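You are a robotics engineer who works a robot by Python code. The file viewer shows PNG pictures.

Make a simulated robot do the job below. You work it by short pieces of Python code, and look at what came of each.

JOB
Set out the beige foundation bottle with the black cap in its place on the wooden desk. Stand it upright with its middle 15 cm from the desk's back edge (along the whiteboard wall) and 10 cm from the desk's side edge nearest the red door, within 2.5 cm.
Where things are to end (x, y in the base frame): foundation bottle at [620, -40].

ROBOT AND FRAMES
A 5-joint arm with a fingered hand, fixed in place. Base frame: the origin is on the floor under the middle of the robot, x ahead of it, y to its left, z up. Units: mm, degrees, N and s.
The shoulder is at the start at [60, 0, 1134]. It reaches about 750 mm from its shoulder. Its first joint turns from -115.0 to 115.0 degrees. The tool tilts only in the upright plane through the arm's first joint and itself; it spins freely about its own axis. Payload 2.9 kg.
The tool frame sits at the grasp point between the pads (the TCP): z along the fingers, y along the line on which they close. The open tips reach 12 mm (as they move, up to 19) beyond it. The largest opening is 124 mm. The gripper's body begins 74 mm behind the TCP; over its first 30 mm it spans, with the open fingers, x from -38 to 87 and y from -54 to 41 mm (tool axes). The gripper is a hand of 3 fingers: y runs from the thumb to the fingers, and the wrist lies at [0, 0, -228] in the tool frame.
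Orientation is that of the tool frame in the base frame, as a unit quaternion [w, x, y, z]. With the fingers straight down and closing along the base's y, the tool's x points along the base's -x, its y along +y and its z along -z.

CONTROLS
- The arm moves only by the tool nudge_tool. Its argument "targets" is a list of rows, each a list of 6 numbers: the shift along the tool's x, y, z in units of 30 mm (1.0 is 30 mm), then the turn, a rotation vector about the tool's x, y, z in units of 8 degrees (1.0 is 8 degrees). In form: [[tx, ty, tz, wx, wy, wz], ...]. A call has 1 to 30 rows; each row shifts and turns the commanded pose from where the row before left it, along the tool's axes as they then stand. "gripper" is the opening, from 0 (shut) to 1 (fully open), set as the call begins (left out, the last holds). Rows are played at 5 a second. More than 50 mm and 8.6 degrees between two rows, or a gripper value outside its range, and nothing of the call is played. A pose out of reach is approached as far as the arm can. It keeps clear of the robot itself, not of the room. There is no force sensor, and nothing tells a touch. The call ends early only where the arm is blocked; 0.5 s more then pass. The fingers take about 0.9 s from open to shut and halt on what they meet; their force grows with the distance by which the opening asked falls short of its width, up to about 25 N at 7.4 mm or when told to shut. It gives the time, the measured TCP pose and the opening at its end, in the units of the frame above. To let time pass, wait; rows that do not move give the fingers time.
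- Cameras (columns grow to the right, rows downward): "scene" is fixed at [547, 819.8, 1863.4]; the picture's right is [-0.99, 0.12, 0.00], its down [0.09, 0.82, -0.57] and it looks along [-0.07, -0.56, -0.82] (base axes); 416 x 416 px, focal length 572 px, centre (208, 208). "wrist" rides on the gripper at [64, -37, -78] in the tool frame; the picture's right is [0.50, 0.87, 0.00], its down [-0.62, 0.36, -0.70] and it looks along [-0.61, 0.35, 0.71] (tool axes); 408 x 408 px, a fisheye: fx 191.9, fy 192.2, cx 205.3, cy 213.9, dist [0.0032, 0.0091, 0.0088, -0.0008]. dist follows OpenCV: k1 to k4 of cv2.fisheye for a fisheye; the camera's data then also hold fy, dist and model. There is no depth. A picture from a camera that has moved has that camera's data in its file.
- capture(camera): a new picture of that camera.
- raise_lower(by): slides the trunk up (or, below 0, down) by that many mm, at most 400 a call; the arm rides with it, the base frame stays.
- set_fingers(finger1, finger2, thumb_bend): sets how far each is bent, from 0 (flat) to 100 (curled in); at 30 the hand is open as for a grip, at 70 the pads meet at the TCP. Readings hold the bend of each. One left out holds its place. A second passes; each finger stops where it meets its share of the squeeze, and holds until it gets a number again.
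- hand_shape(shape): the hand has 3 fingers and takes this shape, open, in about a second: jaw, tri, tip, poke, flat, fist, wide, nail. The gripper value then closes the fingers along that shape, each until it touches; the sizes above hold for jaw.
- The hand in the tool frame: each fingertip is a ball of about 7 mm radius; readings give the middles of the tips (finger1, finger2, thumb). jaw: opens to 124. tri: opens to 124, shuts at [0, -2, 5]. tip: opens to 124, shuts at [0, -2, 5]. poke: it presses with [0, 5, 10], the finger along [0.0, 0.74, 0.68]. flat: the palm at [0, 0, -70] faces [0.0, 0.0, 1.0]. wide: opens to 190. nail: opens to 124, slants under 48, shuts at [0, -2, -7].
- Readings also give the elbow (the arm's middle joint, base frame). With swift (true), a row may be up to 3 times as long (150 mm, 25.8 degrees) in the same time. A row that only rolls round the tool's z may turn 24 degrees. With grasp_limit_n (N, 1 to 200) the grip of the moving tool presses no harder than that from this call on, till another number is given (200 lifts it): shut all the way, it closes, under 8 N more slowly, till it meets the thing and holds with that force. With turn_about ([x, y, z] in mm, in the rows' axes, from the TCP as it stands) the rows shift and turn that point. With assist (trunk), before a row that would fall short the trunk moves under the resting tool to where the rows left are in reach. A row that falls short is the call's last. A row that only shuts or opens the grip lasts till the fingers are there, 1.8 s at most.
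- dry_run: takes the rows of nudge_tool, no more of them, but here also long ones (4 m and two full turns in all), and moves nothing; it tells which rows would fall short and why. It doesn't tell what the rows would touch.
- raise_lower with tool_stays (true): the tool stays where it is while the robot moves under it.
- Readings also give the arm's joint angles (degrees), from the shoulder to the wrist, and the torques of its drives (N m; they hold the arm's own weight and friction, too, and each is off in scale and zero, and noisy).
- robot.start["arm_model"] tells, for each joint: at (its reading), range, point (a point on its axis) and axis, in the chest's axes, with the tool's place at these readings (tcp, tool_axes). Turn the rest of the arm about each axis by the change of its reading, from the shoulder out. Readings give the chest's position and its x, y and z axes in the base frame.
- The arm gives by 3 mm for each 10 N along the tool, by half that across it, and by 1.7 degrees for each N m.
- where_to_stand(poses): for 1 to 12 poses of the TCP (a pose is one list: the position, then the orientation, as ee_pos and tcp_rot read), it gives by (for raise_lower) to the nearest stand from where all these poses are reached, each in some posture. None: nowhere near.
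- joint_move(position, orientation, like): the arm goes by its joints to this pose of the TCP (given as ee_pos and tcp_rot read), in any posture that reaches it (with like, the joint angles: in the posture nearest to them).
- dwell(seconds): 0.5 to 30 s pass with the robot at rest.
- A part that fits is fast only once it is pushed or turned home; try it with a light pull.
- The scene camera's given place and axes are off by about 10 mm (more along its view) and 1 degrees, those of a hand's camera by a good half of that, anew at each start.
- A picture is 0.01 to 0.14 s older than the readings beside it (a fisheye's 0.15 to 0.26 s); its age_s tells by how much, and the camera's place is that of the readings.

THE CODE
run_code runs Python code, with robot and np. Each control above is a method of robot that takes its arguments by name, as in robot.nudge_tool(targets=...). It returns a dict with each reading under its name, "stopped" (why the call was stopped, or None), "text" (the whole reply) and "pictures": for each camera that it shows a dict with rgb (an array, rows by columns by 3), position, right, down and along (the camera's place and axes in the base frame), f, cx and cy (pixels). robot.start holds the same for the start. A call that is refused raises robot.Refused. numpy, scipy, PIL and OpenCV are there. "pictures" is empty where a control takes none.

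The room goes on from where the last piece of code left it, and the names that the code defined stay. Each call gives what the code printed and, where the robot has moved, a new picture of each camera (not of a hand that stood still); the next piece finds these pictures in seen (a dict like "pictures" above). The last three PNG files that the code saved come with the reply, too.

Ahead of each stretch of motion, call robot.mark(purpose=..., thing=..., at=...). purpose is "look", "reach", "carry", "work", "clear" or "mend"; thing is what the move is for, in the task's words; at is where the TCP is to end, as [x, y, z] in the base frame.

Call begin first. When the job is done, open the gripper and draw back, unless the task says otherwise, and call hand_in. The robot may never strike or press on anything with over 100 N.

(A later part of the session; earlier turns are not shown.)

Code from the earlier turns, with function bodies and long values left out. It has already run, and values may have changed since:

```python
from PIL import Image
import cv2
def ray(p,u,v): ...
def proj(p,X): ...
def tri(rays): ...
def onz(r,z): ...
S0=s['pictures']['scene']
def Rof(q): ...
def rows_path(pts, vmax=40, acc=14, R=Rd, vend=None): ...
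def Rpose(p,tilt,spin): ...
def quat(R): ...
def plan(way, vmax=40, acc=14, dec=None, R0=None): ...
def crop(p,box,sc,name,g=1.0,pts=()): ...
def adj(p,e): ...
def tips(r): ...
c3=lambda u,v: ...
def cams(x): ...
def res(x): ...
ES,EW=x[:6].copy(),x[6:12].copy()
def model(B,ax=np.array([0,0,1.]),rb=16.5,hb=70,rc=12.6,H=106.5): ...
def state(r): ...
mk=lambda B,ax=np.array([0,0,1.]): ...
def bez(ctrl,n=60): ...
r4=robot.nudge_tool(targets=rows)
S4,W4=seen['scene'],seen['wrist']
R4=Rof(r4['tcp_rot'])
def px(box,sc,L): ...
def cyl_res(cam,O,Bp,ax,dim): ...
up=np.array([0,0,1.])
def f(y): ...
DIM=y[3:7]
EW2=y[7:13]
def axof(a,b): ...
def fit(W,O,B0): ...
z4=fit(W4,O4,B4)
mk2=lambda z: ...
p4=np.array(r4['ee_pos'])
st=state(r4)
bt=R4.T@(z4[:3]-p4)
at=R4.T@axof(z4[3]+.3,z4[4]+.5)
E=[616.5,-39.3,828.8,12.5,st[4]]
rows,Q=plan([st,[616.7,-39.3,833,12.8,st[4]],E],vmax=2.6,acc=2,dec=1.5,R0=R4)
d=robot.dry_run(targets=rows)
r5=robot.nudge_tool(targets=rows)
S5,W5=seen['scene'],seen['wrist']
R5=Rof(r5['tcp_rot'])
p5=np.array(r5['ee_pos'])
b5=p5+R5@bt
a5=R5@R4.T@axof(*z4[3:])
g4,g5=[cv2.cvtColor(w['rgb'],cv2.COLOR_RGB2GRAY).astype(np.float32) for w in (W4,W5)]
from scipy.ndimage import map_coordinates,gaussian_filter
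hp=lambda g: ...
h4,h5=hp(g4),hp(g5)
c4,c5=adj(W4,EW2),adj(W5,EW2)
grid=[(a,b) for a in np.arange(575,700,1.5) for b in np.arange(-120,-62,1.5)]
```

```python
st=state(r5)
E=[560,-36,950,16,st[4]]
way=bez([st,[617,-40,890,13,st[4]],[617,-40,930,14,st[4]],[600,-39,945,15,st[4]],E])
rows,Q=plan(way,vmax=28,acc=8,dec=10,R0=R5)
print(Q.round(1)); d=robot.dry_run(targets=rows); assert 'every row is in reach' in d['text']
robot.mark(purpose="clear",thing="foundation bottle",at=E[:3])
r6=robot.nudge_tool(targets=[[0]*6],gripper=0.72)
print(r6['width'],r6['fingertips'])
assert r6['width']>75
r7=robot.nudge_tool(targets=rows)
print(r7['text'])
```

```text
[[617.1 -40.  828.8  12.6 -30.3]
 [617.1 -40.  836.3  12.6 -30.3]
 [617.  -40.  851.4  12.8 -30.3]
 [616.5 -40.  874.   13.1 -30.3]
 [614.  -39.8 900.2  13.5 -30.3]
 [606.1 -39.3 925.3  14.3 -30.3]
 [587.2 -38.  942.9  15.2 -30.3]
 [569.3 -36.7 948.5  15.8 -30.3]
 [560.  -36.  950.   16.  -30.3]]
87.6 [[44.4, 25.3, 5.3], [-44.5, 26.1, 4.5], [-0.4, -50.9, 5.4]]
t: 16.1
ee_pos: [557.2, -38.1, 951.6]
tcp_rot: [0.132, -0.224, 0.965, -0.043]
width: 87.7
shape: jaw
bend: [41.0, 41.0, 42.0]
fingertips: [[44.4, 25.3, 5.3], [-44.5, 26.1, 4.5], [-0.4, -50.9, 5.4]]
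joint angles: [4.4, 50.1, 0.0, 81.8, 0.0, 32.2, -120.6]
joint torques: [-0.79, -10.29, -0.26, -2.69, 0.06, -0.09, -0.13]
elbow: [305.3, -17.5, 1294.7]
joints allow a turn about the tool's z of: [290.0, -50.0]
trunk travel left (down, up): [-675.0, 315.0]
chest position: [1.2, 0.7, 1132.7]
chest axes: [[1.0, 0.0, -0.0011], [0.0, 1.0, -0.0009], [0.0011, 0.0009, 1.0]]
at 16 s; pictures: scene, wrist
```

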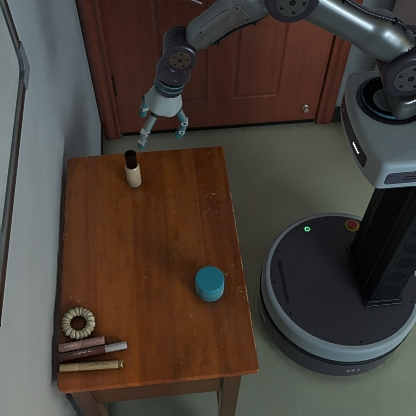

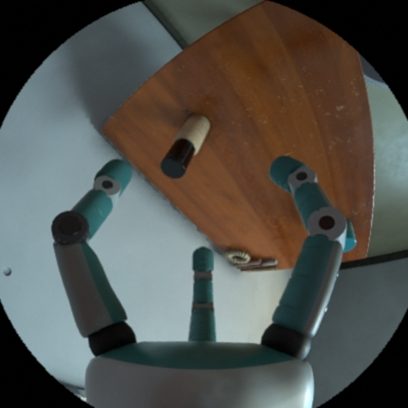

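```python
S7,W7=seen['scene'],seen['wrist']
Bf=np.array([622,-39,772.6])
crop(W7,(140,95,230,195),10,'a.png',.7,[proj(adj(W7,EW2),X) for X in model(Bf,up,*DIM)])
crop(S7,(105,135,165,200),15,'b.png',.7,[proj(adj(S7,ES),X) for X in model(Bf,up,*DIM)])
Image.fromarray(np.hstack([S0['rgb'][130:400,40:280],S7['rgb'][130:400,40:280]])).resize((1440,810),Image.LANCZOS).save('c.png')
print(tri([ray(adj(S7,ES),130,154),ray(adj(W7,EW2),172.5,169.5)]))
```

```text
(array([619.38505135, -38.38113611, 876.29013568]), [np.float64(2.1798752651826954), np.float64(2.1798752651826296)])
at 16 s; pictures: a.png, b.png, c.png
```

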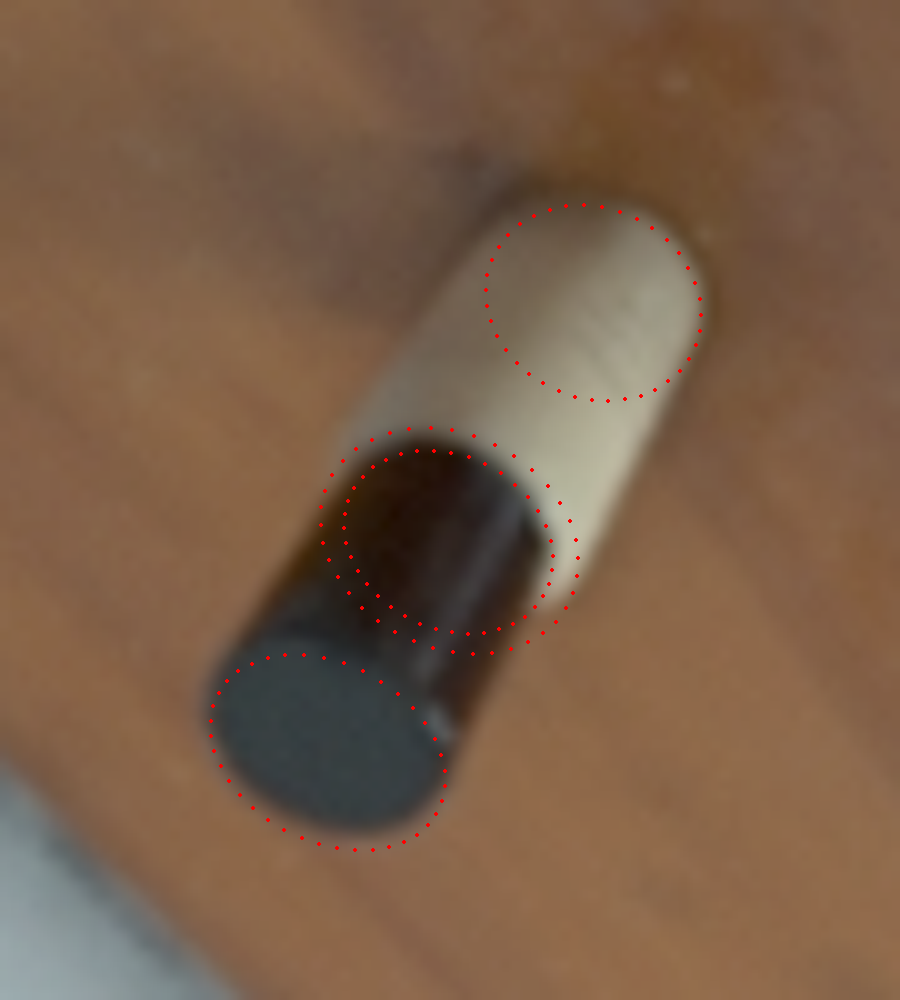

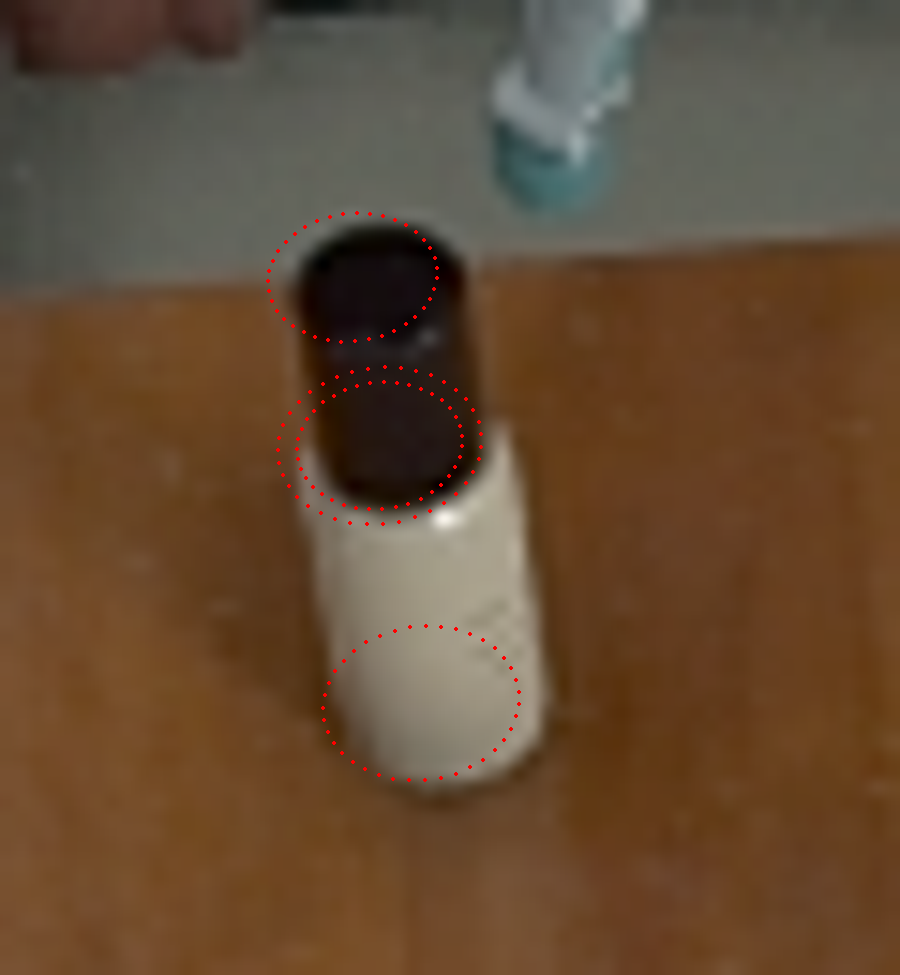

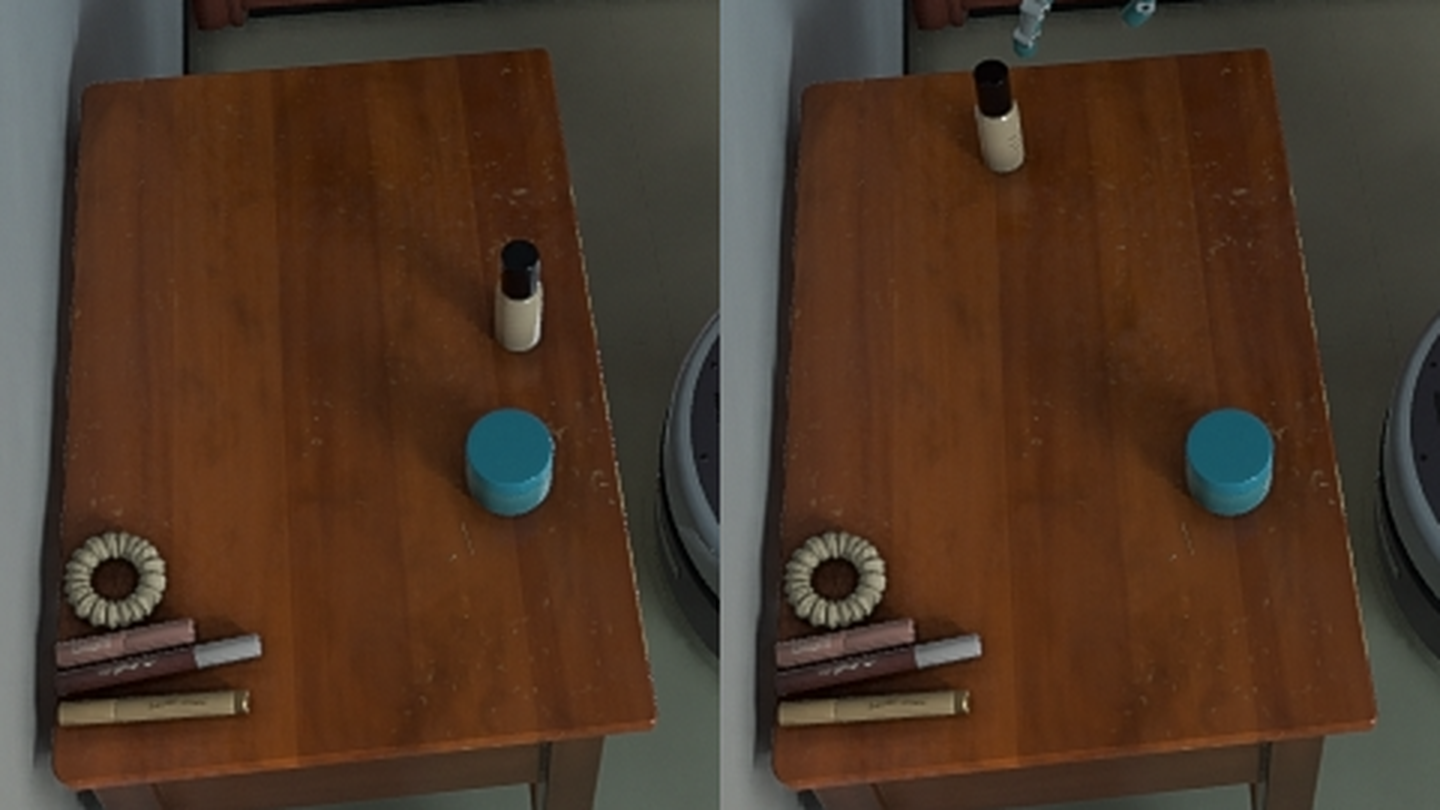

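Request:
hand_in()

```text
Handed in.
```

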